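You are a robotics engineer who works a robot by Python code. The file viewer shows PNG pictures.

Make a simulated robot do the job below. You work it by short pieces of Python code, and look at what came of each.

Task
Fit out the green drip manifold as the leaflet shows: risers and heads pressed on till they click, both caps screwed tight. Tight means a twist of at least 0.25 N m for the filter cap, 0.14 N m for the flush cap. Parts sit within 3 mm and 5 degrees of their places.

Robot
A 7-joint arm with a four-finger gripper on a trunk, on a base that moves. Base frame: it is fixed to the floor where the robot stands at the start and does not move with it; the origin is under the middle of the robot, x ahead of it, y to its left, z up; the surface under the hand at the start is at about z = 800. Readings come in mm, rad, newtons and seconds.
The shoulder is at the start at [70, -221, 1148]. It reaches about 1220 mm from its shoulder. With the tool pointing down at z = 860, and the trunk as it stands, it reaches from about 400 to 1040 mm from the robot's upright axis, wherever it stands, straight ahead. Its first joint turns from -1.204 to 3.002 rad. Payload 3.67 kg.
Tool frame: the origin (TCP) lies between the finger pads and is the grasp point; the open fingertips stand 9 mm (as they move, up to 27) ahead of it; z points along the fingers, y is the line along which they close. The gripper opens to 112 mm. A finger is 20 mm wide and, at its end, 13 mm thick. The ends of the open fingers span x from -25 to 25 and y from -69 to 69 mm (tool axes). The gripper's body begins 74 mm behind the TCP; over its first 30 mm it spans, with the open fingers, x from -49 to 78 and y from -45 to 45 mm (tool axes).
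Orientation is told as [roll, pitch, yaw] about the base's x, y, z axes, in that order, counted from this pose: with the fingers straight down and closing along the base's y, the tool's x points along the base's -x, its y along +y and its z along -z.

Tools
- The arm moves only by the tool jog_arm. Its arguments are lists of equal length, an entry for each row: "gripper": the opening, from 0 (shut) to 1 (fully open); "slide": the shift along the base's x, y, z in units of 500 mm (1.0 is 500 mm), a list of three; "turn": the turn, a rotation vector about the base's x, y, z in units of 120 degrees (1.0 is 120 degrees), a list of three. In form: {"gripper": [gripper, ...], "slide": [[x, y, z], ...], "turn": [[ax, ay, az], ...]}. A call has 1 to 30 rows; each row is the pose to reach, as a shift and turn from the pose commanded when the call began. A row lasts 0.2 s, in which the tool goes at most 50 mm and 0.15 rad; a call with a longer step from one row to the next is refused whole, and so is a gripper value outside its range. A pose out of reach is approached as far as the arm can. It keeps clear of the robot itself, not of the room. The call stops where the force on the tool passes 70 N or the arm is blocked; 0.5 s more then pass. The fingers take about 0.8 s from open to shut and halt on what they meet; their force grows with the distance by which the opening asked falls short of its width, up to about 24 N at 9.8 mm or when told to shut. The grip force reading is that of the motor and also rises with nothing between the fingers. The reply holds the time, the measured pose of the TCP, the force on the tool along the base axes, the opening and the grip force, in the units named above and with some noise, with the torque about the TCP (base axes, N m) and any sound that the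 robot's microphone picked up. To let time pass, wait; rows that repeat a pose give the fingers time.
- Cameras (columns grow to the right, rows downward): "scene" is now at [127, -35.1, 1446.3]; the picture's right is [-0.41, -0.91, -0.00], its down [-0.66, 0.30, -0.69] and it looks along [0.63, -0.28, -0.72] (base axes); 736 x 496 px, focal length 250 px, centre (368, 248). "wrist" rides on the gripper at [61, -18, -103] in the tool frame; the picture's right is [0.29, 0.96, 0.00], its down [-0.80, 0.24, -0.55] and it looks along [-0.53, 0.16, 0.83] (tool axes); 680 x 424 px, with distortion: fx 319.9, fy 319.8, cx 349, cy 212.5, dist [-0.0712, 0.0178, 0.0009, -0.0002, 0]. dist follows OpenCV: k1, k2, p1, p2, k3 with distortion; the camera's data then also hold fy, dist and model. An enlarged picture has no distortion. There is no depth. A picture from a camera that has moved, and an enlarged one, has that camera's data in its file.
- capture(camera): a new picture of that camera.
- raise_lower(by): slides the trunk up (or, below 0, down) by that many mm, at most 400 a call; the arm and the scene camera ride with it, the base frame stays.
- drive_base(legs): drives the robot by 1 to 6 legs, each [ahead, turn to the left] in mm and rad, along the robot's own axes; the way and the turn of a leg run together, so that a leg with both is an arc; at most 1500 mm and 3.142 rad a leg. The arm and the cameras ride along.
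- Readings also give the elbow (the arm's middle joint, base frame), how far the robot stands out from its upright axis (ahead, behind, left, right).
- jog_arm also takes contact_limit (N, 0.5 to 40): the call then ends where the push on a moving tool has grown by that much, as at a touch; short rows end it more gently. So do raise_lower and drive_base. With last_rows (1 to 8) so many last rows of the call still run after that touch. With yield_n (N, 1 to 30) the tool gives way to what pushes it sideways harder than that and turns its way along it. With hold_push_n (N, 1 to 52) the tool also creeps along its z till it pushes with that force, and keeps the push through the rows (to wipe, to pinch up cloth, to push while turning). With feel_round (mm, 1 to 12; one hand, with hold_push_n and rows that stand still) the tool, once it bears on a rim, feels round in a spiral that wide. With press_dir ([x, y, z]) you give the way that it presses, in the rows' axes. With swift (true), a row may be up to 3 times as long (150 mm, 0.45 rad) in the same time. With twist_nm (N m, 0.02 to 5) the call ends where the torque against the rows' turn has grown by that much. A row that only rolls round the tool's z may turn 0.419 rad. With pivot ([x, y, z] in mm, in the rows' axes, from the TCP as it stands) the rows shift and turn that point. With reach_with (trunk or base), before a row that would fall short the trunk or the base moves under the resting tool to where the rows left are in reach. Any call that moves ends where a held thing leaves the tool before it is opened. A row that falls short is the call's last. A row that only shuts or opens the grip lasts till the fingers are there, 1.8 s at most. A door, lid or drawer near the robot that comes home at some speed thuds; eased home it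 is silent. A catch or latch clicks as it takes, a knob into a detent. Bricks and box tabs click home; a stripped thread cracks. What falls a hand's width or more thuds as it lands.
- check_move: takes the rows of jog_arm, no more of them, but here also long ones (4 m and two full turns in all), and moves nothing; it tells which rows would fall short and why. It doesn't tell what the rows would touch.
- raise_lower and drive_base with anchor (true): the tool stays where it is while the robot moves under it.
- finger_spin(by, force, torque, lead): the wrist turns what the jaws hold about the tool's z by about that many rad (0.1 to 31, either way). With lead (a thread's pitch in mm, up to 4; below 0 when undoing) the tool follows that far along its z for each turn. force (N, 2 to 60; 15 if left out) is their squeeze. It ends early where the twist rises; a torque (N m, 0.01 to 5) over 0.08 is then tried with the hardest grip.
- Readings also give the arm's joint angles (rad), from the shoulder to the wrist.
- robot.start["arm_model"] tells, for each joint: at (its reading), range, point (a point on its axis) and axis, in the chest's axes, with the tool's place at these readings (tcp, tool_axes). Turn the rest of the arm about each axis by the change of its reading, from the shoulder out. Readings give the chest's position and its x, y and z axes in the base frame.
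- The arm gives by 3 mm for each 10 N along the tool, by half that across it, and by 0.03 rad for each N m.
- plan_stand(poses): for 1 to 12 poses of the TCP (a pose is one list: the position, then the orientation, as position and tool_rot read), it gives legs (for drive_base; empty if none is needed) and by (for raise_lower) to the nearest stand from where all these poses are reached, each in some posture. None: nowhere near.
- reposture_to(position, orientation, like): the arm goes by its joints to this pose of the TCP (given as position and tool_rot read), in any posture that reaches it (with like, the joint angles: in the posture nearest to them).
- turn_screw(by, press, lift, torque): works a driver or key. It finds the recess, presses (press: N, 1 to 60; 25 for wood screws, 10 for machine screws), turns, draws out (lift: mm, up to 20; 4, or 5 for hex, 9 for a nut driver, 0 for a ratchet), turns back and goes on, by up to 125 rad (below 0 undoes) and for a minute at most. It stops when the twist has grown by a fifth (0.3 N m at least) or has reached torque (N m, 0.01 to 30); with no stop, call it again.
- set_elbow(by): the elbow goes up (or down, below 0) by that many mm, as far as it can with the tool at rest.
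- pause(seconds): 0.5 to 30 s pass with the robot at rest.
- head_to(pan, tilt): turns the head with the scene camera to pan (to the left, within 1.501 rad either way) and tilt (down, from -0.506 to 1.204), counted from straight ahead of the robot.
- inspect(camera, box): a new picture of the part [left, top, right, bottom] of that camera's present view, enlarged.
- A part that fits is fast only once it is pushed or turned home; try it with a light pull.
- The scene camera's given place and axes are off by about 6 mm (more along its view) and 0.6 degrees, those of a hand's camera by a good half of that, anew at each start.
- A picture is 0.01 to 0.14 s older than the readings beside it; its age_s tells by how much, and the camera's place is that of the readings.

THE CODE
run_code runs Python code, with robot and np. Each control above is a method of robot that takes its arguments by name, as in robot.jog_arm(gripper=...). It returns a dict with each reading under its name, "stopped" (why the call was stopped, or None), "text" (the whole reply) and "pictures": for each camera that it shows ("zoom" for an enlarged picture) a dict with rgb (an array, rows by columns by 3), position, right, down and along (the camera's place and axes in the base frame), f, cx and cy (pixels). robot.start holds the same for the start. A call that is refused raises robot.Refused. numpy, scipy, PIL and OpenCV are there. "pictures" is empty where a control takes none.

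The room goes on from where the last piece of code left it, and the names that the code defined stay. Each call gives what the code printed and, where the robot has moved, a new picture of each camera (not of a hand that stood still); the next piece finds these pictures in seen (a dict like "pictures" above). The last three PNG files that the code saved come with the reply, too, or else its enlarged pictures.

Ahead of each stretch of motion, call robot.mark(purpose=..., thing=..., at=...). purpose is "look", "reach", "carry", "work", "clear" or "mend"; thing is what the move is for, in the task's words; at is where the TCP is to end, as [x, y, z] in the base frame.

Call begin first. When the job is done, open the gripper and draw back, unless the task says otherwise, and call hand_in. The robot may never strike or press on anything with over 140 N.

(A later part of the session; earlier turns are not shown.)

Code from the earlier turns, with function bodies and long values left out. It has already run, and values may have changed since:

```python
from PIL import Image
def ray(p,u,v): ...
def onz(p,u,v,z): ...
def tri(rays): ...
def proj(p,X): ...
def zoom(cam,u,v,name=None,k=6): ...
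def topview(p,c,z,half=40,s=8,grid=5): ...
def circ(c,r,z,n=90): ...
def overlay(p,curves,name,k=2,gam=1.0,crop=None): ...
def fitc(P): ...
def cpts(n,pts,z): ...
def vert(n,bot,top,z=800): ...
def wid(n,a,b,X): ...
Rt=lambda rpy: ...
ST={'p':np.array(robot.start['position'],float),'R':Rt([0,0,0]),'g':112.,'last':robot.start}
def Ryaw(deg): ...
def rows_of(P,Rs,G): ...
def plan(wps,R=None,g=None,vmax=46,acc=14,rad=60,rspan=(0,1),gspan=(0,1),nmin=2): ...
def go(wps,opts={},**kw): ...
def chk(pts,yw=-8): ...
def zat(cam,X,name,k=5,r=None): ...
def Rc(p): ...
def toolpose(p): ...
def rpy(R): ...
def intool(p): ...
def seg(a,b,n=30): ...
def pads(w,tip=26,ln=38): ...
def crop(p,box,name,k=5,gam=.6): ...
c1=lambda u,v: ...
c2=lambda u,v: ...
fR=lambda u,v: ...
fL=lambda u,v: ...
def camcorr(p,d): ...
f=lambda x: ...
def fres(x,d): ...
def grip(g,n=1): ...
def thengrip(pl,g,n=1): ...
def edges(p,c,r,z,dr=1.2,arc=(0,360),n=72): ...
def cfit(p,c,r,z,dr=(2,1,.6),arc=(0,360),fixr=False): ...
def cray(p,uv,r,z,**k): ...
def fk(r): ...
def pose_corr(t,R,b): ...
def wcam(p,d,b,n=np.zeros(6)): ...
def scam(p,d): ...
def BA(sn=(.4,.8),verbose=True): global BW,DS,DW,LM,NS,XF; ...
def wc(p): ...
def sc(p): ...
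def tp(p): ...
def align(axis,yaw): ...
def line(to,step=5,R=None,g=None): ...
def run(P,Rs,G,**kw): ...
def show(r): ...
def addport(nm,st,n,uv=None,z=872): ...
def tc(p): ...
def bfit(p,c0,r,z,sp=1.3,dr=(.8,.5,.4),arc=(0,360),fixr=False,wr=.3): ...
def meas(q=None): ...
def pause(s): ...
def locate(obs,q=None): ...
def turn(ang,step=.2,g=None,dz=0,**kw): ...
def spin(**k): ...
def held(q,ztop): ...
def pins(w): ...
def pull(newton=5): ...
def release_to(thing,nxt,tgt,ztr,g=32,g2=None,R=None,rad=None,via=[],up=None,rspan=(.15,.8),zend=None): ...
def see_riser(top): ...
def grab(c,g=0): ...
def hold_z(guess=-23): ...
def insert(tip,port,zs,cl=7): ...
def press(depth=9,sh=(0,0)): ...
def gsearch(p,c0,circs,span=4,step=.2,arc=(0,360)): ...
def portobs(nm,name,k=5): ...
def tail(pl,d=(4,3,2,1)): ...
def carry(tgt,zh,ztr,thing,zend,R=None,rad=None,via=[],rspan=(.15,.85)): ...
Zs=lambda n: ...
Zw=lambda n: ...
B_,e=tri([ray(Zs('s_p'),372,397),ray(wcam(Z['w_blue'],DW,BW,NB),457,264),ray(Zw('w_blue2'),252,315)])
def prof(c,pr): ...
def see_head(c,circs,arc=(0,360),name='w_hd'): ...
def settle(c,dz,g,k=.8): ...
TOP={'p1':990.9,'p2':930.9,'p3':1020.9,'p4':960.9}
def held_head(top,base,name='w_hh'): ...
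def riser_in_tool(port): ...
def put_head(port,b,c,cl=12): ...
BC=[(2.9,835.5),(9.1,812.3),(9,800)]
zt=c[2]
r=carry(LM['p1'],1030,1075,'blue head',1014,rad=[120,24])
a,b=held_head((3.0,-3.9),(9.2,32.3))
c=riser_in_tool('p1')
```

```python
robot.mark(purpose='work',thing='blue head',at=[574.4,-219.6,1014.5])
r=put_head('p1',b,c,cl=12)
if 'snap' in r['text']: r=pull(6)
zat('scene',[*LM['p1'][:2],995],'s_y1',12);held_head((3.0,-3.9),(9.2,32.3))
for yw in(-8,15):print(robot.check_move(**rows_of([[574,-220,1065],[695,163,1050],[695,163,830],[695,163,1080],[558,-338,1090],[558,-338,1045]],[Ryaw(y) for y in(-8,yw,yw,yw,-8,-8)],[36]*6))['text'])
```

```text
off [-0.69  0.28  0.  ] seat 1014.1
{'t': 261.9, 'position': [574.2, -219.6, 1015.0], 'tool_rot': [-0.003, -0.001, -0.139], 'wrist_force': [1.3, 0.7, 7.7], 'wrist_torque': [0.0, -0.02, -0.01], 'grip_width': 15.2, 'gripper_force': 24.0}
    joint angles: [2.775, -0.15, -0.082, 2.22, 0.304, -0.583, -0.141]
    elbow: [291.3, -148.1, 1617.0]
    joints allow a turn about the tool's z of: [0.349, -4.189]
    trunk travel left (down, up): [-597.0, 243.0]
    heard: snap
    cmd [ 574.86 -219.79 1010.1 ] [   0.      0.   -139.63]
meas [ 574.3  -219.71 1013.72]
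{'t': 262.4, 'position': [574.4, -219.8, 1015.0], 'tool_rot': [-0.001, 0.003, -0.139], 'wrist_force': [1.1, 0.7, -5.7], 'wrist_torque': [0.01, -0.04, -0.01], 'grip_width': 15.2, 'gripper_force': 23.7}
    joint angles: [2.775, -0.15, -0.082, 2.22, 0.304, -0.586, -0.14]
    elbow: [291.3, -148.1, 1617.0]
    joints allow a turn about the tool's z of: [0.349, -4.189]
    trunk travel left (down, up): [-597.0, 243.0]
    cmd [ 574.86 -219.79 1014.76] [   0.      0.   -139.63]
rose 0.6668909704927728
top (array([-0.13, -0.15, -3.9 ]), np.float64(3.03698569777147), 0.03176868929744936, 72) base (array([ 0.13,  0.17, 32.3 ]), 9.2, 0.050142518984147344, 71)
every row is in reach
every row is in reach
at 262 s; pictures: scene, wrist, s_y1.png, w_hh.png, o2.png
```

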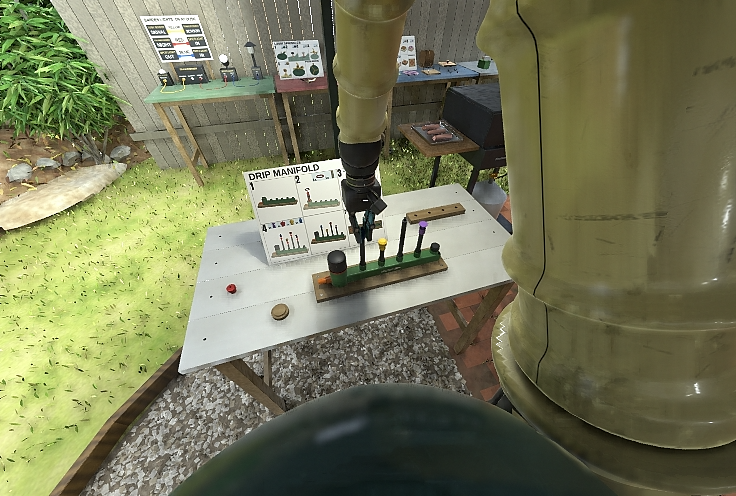

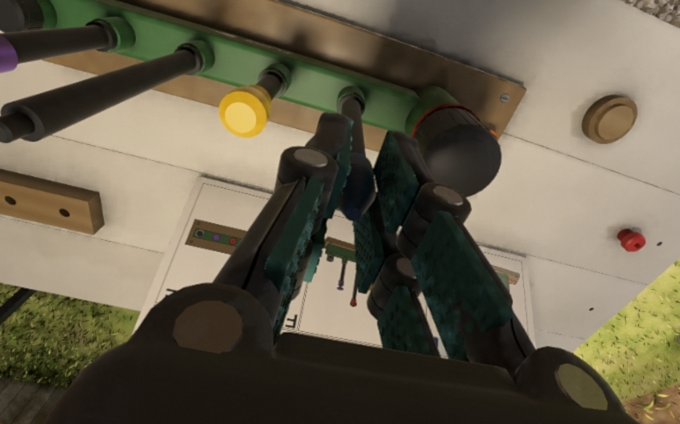

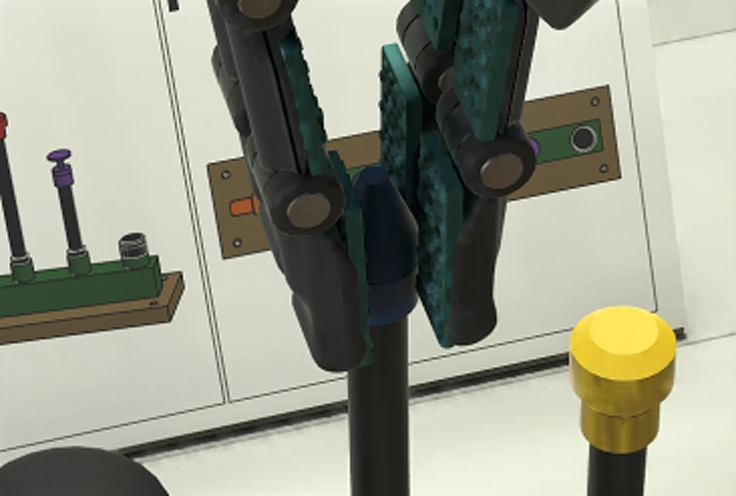

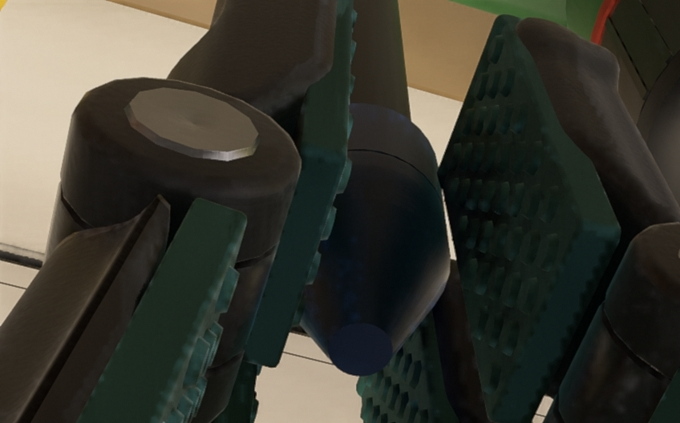

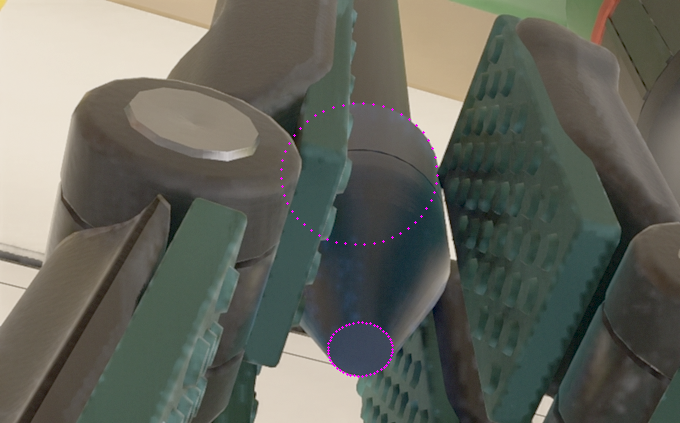

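```python
R_=np.array([695.0,163.0,821.6]);RC=[(11,821.8),(13,819.8),(9.2,800)]
r=release_to('blue head','red head',[695,163,846],1068,g=30,up=42,g2=44,rad=[10,140],zend=834)
c=see_head(R_,RC)
```

```text
{'t': 264.5, 'position': [572.1, -218.3, 1056.7], 'tool_rot': [-0.003, 0.001, -0.139], 'wrist_force': [0.2, 0.4, -0.1], 'wrist_torque': [0.02, 0.01, -0.06], 'grip_width': 29.8, 'gripper_force': 0.1}
    joint angles: [2.85, -0.162, -0.089, 2.204, 0.286, -0.677, -0.126]
    elbow: [254.9, -140.8, 1630.3]
    joints allow a turn about the tool's z of: [0.349, -4.189]
    trunk travel left (down, up): [-597.0, 243.0]
    cmd [ 574.86 -219.79 1056.76] [   0.      0.   -139.63]
every row is in reach
{'t': 268.4, 'position': [694.0, 163.9, 846.7], 'tool_rot': [-0.005, -0.001, -0.141], 'wrist_force': [-0.3, -0.1, 0.7], 'wrist_torque': [0.01, -0.02, 0.02], 'grip_width': 45.0, 'gripper_force': 0.0}
    joint angles: [2.246, -0.283, 0.504, 1.632, -0.393, -0.642, 0.99]
    elbow: [474.1, -60.2, 1432.5]
    joints allow a turn about the tool's z of: [0.175, -4.538]
    trunk travel left (down, up): [-597.0, 243.0]
    cmd [695. 163. 846.] [   0.      0.   -139.63]
m [694.46 163.58 846.14] expected [-0.57 -0.35] fit (array([-0.67, -1.43, 24.34]), np.float64(11.012274809596443), 0.020350236812419098, 72)
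at 268 s; pictures: scene, wrist, w_hd.png, o1.png
```

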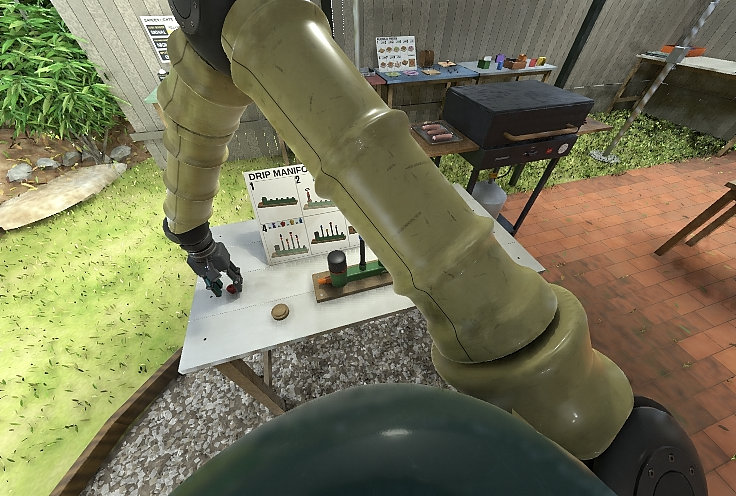

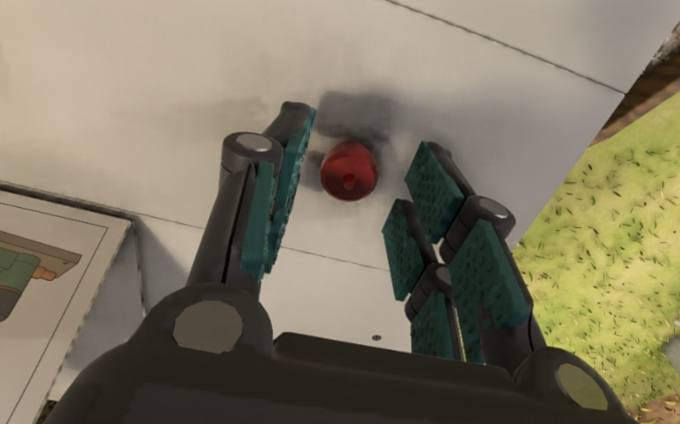

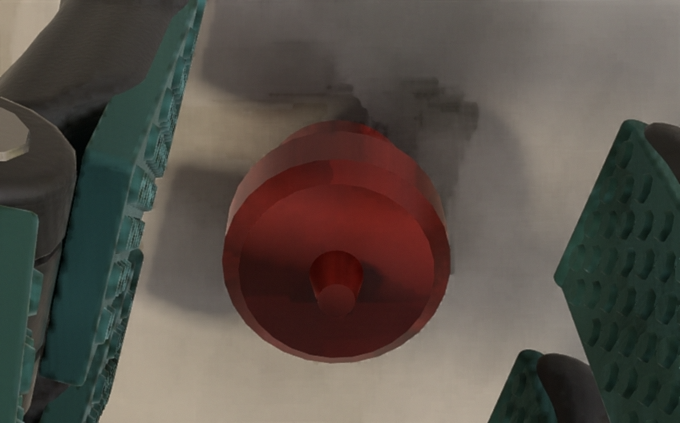

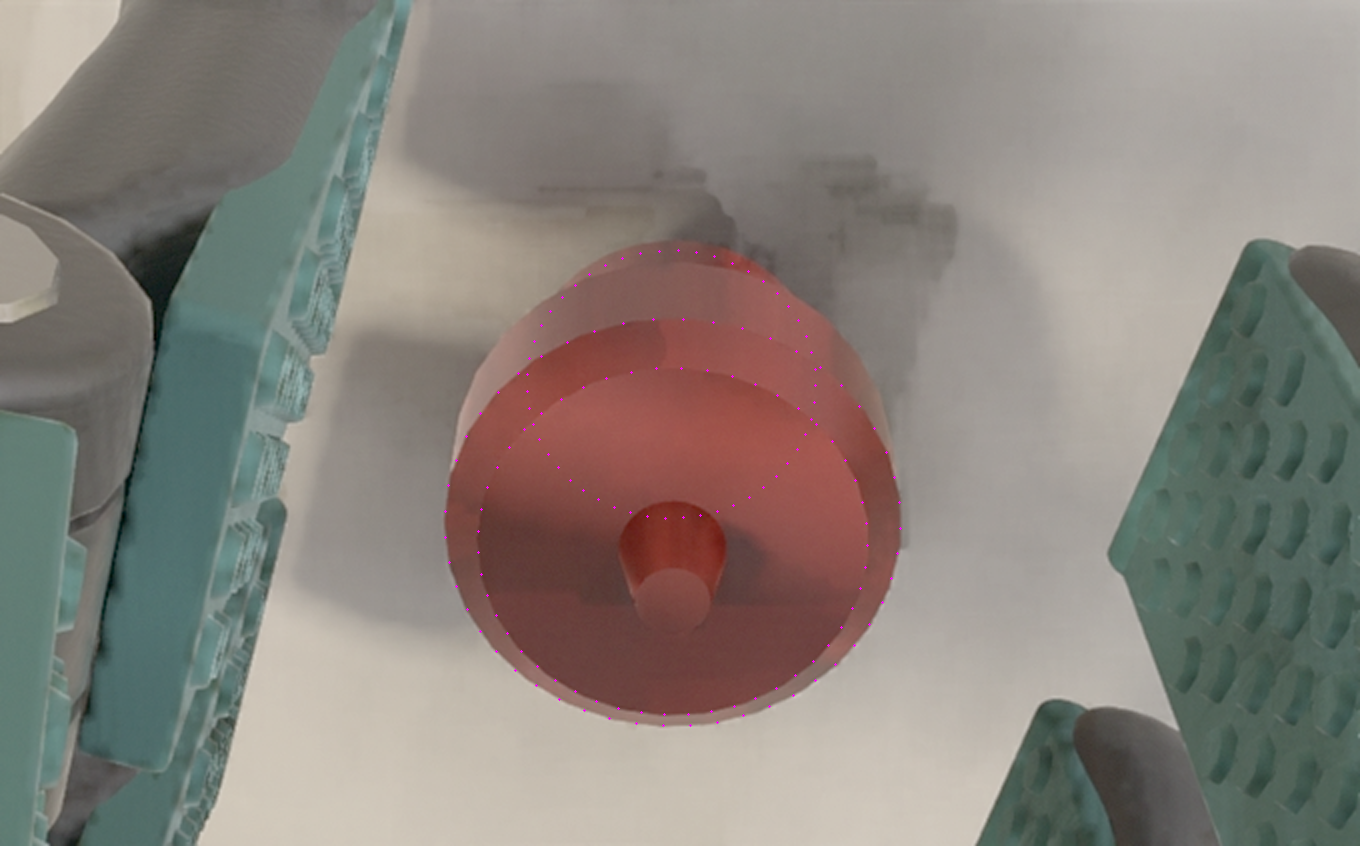

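```python
r=settle(c,13,35,k=.75)
c=see_head(R_,RC);zt=c[2]
if np.hypot(*c[:2])<1.0:
    r=grip(8,2);ST['p']=(ST['p']+meas())/2
    a,b=held_head((11,zt),(9.2,zt+22.8))
    if 20<r['grip_width']<27:
        r=carry(LM['p3'],1062,1100,'red head',1046,rad=[150,20])
        a,b=held_head((11,zt),(9.2,zt+22.8));print(meas());c=riser_in_tool('p3')
        s_=zat('scene',[*LM['p3'][:2],1025],'s_y1',12)
```

```text
{'t': 270.1, 'position': [696.1, 160.3, 832.9], 'tool_rot': [-0.005, -0.001, -0.141], 'wrist_force': [-0.2, -0.3, 0.2], 'wrist_torque': [-0.01, 0.05, 0.02], 'grip_width': 35.0, 'gripper_force': 0.1}
    joint angles: [2.218, -0.271, 0.508, 1.63, -0.44, -0.634, 1.019]
    elbow: [482.9, -65.6, 1422.0]
    joints allow a turn about the tool's z of: [0.349, -4.538]
    trunk travel left (down, up): [-597.0, 243.0]
    cmd [695.35 161.87 833.  ] [   0.      0.   -139.63]
m [695.78 159.99 832.48] expected [1.2  2.93] fit (array([ 0.78,  1.82, 10.68]), np.float64(10.990757803143408), 0.021926917590625372, 72)
at 270 s; pictures: scene, wrist, w_hd.png, o1.png
```

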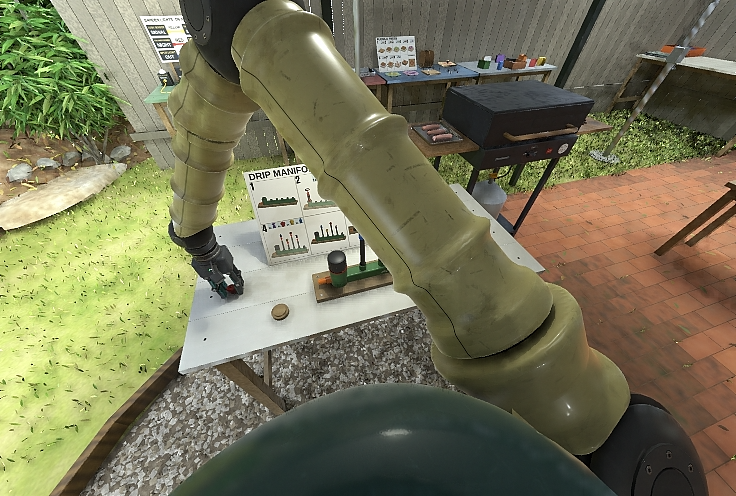

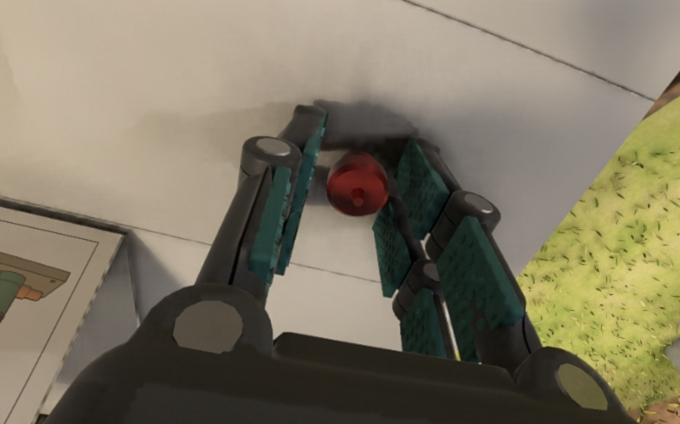

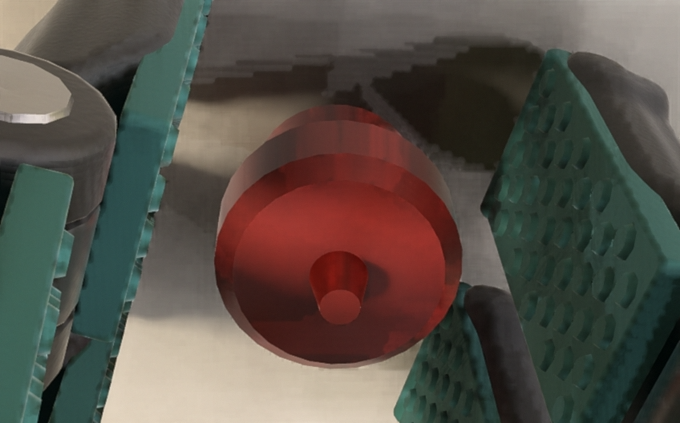

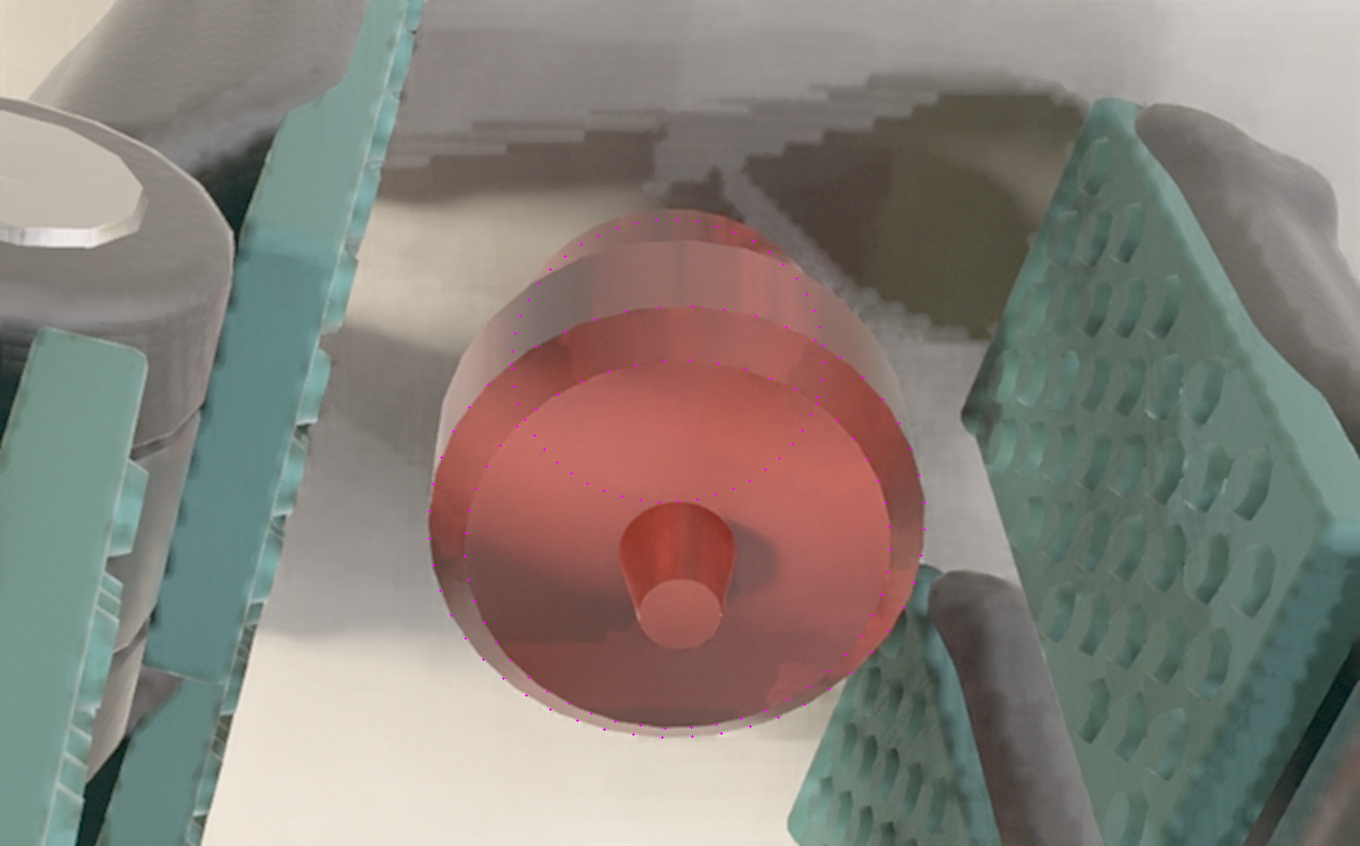

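```python
r=grab(c*.65,8)
a,b=held_head((11,zt),(9.2,zt+22.8))
if 20<r['grip_width']<27 and np.hypot(*(a-b)[:2])<1.3:
    r=carry(LM['p3'],1062,1100,'red head',1046,rad=[150,20])
    a,b=held_head((11,zt),(9.2,zt+22.8));print(meas());c=riser_in_tool('p3')
    s_=zat('scene',[*LM['p3'][:2],1025],'s_y1',12)
```

```text
{'t': 271.0, 'position': [696.7, 160.8, 832.7], 'tool_rot': [-0.005, -0.001, -0.141], 'wrist_force': [1.0, -0.5, 1.5], 'wrist_torque': [-0.01, -0.02, 0.0], 'grip_width': 23.8, 'gripper_force': 24.2}
    mean force: [-0.2, -0.54, 1.62]
    joint angles: [2.217, -0.272, 0.508, 1.627, -0.44, -0.634, 1.019]
    elbow: [486.2, -67.9, 1422.3]
    joints allow a turn about the tool's z of: [0.349, -4.538]
    trunk travel left (down, up): [-597.0, 243.0]
    cmd [695.06 162.92 833.  ] [   0.      0.   -139.63]
top (array([ 0.52,  0.03, 10.68]), np.float64(11.065356323227356), 0.0374390726833278, 72) base (array([ 0.82, -0.06, 33.48]), 9.2, 0.04111081265403449, 72)
every row is in reach
{'t': 276.5, 'position': [555.4, -338.9, 1063.5], 'tool_rot': [-0.005, -0.001, -0.139], 'wrist_force': [0.1, 0.2, -0.4], 'wrist_torque': [0.01, -0.02, 0.01], 'grip_width': 23.8, 'gripper_force': 23.6}
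    joint angles: [2.918, 0.545, 0.058, 2.204, -0.754, -0.867, 0.614]
    elbow: [202.6, -490.1, 1574.5]
    joints allow a turn about the tool's z of: [3.491, -4.014]
    trunk travel left (down, up): [-597.0, 243.0]
    cmd [ 558.21 -338.54 1062.  ] [   0.      0.   -139.63]
top (array([ 0.47,  0.02, 10.68]), np.float64(11.040522454156214), 0.024867868067731003, 72) base (array([ 0.79, -0.08, 33.48]), 9.2, 0.0400537690318119, 72)
[ 556.72 -338.91 1062.89]
riser (array([-1.1 ,  1.07, 51.09]), 7.08, 0.019508756378892045, 72)
at 277 s; pictures: scene, wrist, w_rt.png, o1.png, s_y1.png
```

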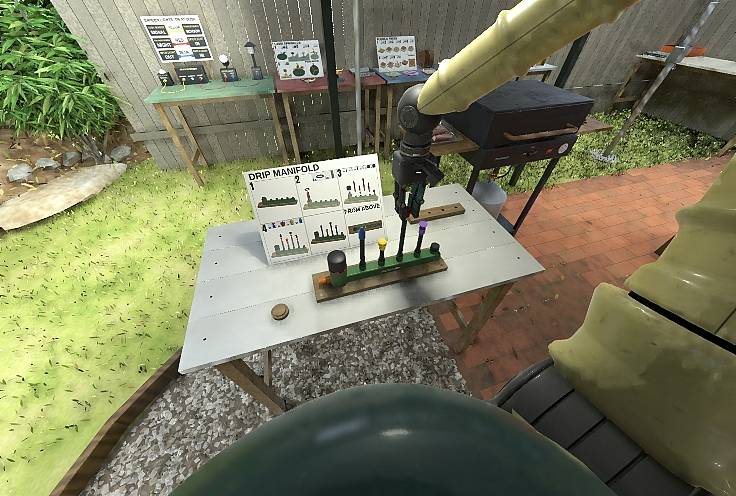

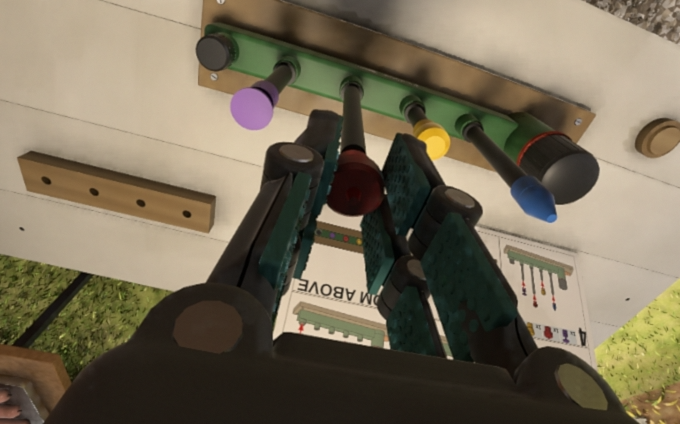

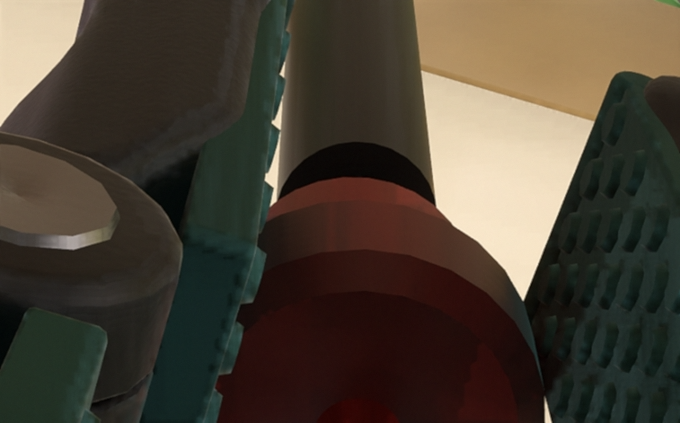

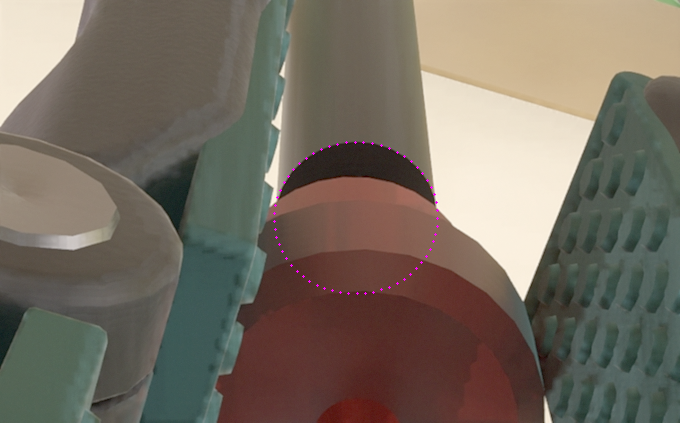

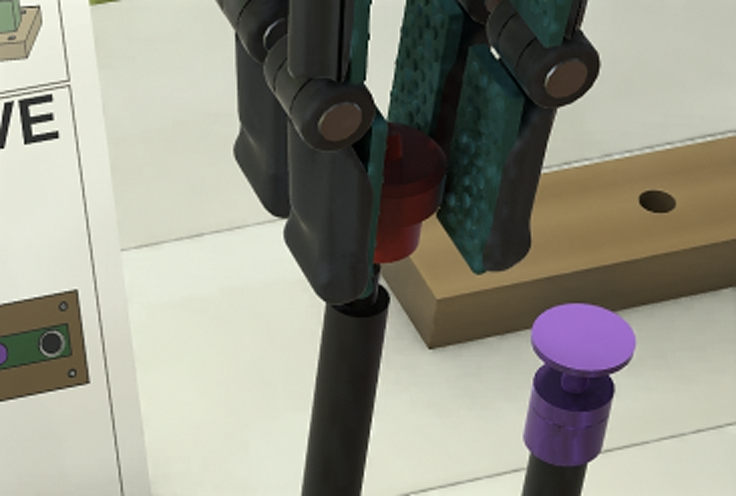

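```python
r=settle(c-b,5,8,k=.55);c=riser_in_tool('p3');print(b-c)
if np.hypot(*(b-c)[:2])<1.5:
    robot.mark(purpose='work',thing='red head',at=[558.5,-338.5,1046])
    r=put_head('p3',b,c,cl=12)
    if 'snap' in r['text']: r=pull(6)
    zat('scene',[*LM['p3'][:2],1025],'s_y1',12);held_head((11,zt),(9.2,zt+22.8))
```

```text
{'t': 277.5, 'position': [558.8, -338.9, 1057.6], 'tool_rot': [-0.005, 0.001, -0.141], 'wrist_force': [0.2, -0.9, -0.8], 'wrist_torque': [-0.02, 0.02, 0.01], 'grip_width': 23.8, 'gripper_force': 23.5}
    joint angles: [2.906, 0.541, 0.056, 2.203, -0.757, -0.855, 0.616]
    elbow: [210.5, -486.9, 1575.5]
    joints allow a turn about the tool's z of: [3.491, -4.014]
    trunk travel left (down, up): [-597.0, 243.0]
    cmd [ 559.33 -338.06 1057.  ] [   0.      0.   -139.63]
riser (array([ 0.88,  0.69, 45.53]), 7.08, 0.019225731072561647, 72)
[ -0.09  -0.77 -12.05]
off [-0.02 -0.78 -0.  ] seat 1045.280875890357
{'t': 279.1, 'position': [559.1, -338.4, 1045.8], 'tool_rot': [-0.006, -0.004, -0.139], 'wrist_force': [2.0, -1.6, 5.8], 'wrist_torque': [-0.06, -0.03, 0.04], 'grip_width': 23.8, 'gripper_force': 24.4}
    joint angles: [2.889, 0.534, 0.049, 2.211, -0.768, -0.824, 0.625]
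    elbow: [218.1, -483.2, 1572.5]
    joints allow a turn about the tool's z of: [3.491, -4.014]
    trunk travel left (down, up): [-597.0, 243.0]
    heard: snap
    cmd [ 559.35 -337.59 1041.28] [   0.      0.   -139.63]
meas [ 558.97 -338.1  1045.89]
{'t': 279.7, 'position': [559.2, -338.8, 1045.8], 'tool_rot': [-0.006, -0.002, -0.139], 'wrist_force': [0.2, 0.9, -2.9], 'wrist_torque': [0.01, 0.03, 0.01], 'grip_width': 23.8, 'gripper_force': 23.6}
    joint angles: [2.889, 0.536, 0.049, 2.211, -0.764, -0.827, 0.623]
    elbow: [217.3, -484.2, 1572.4]
    joints allow a turn about the tool's z of: [3.491, -4.014]
    trunk travel left (down, up): [-597.0, 243.0]
    cmd [ 559.35 -337.59 1045.29] [   0.      0.   -139.63]
rose -0.6048829746200681
top (array([ 0.48,  0.04, 10.68]), np.float64(11.047310515057841), 0.028222987412025446, 72) base (array([ 0.76, -0.1 , 33.48]), 9.2, 0.028543461680421878, 72)
at 280 s; pictures: scene, wrist, s_y1.png, w_hh.png, o2.png
```

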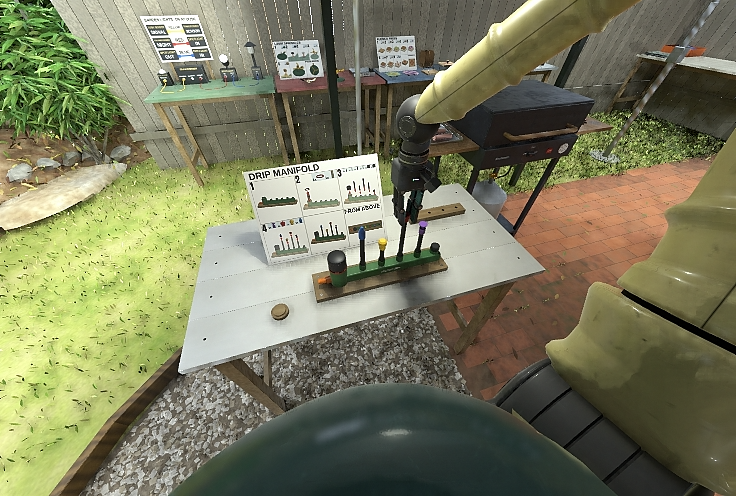

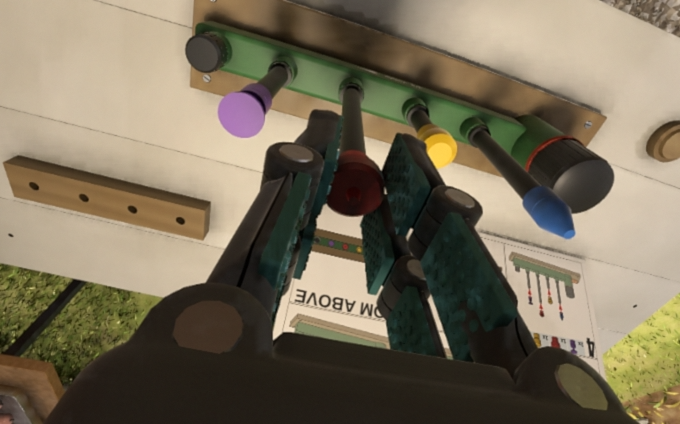

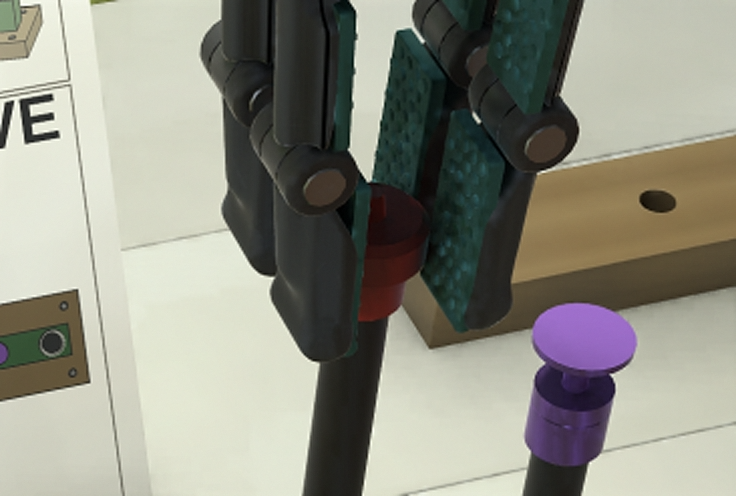

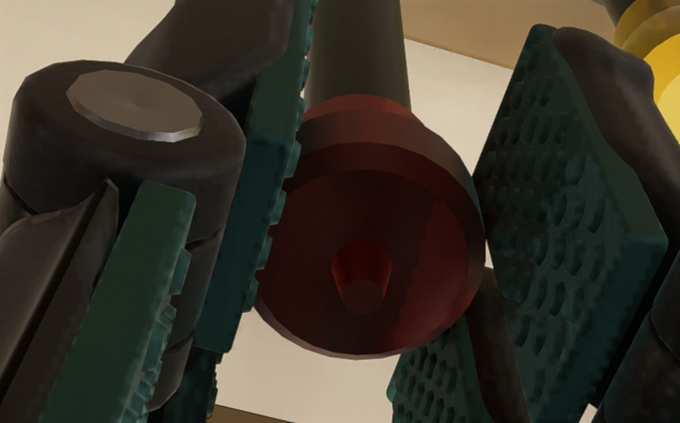

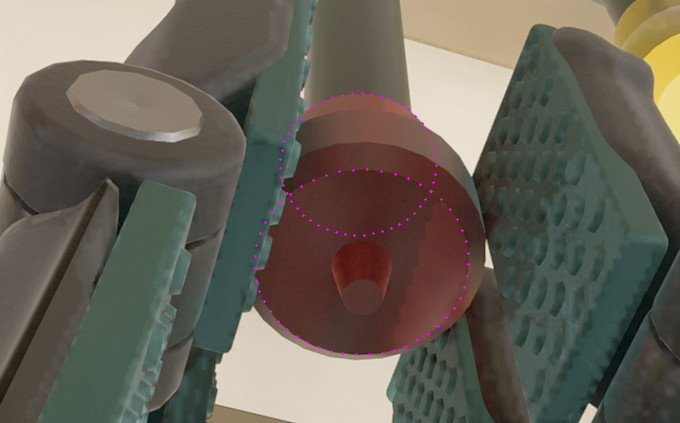

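```python
p0=ST['p'].copy();robot.mark(purpose='clear',thing='red head',at=[float(p0[0]),float(p0[1]),float(p0[2]+140)])
U=[0,8,24,48,78,106,126,137,140]
r=run([p0+[0,0,u] for u in U],[ST['R']]*len(U),[40,40,42,55,80,100,112,112,112])
r_=robot.inspect(camera='scene',box=[300,195,460,303]);p=r_['pictures']['zoom'];Image.fromarray(p['rgb']).save('f1.png')
a=zat('scene',[575,-215,935],'f2',7);b=zat('scene',[552,-385,950],'f3',7)
for nm,pp,port,r0,h in[('blue',a,'p1',3,36),('yellow',a,'p2',7.93,32.5),('red',b,'p3',11,22.6),('purple',b,'p4',11.82,33.5)]:
    z=TOP[port]-10.3+h;g=gsearch(sc(pp),LM[port],[(r0,z)],span=4);print(nm,g-LM[port][:2])
```

```text
{'t': 282.7, 'position': [560.0, -340.0, 1184.3], 'tool_rot': [-0.003, -0.003, -0.139], 'wrist_force': [0.5, -1.4, -0.3], 'wrist_torque': [0.01, 0.01, 0.0], 'grip_width': 112.0, 'gripper_force': 0.1}
    joint angles: [2.948, 0.878, 0.422, 2.093, -0.904, -1.372, 0.812]
    elbow: [171.2, -613.2, 1478.7]
    joints allow a turn about the tool's z of: [2.094, -4.014]
    trunk travel left (down, up): [-597.0, 243.0]
    cmd [ 559.35 -337.59 1185.29] [   0.      0.   -139.63]
blue [ 0.  -0.2]
yellow [0.2 0. ]
red [ 0.8 -0.6]
purple [0.  0.2]
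at 283 s; pictures: scene, wrist, f1.png, f2.png, f3.png
```

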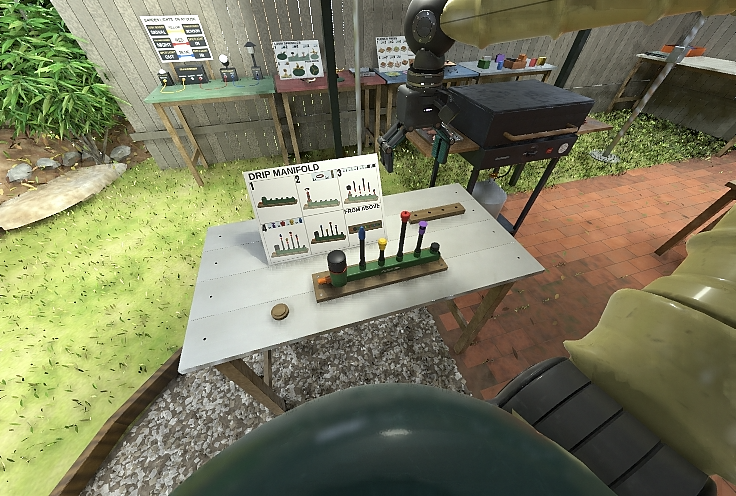

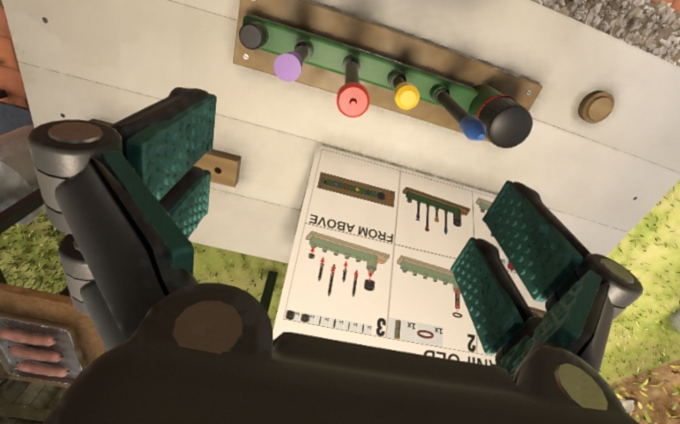

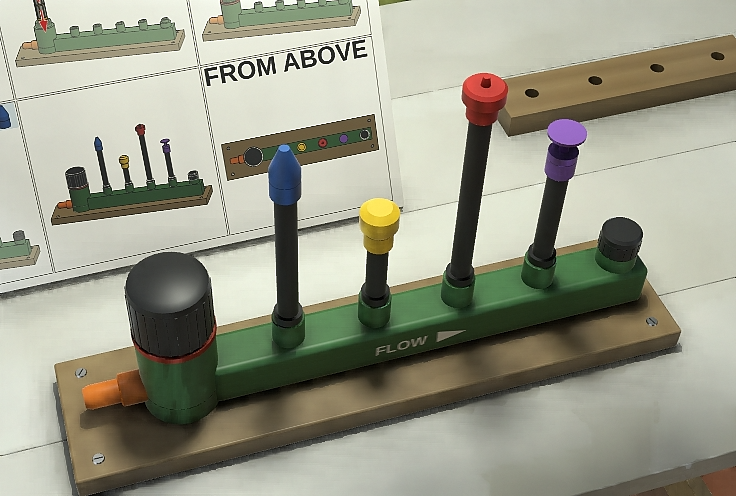

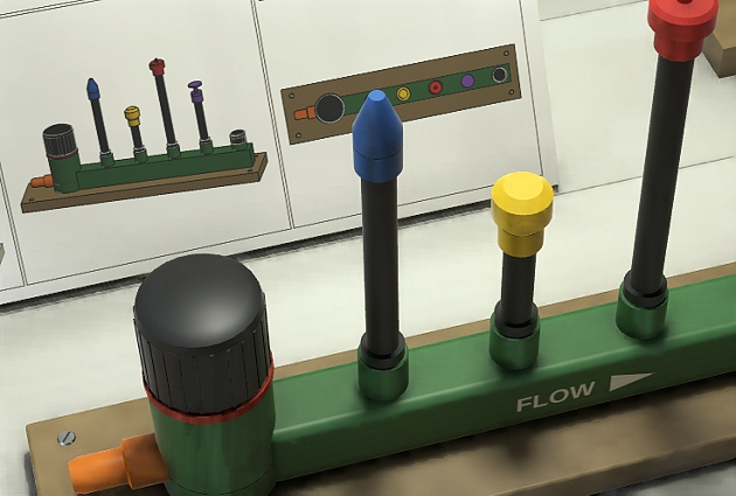

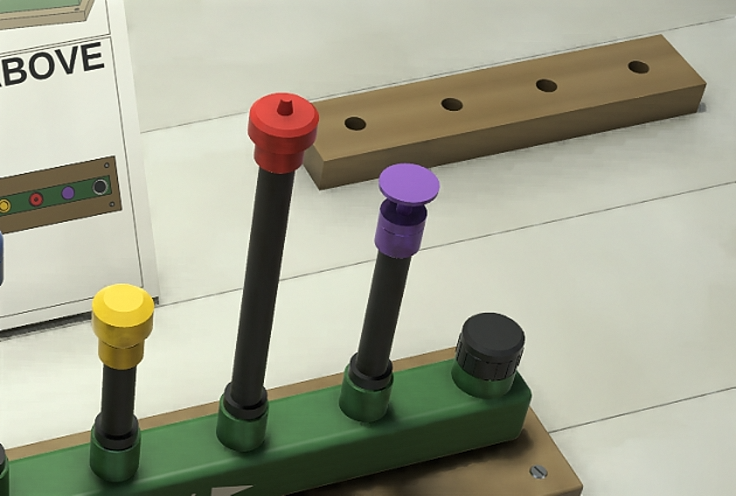

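```python
r_=robot.inspect(camera='wrist',box=[275,225,475,350]);Image.fromarray(r_['pictures']['zoom']['rgb'][::-1,::-1]).save('f1.png')
```

```text
at 283 s; pictures: f1.png
```

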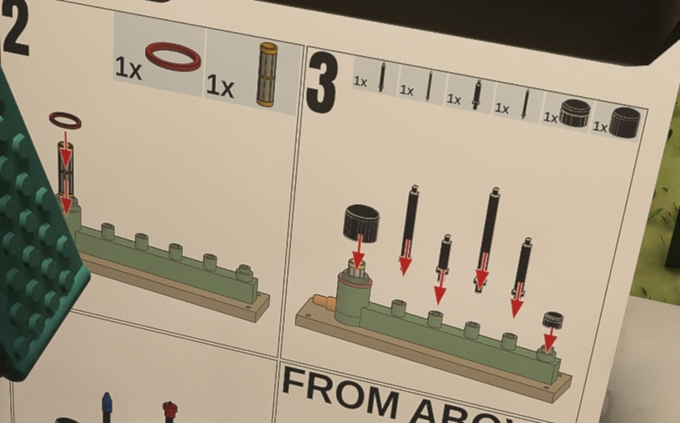

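Request:
hand_in()

```text
Handed in.
```

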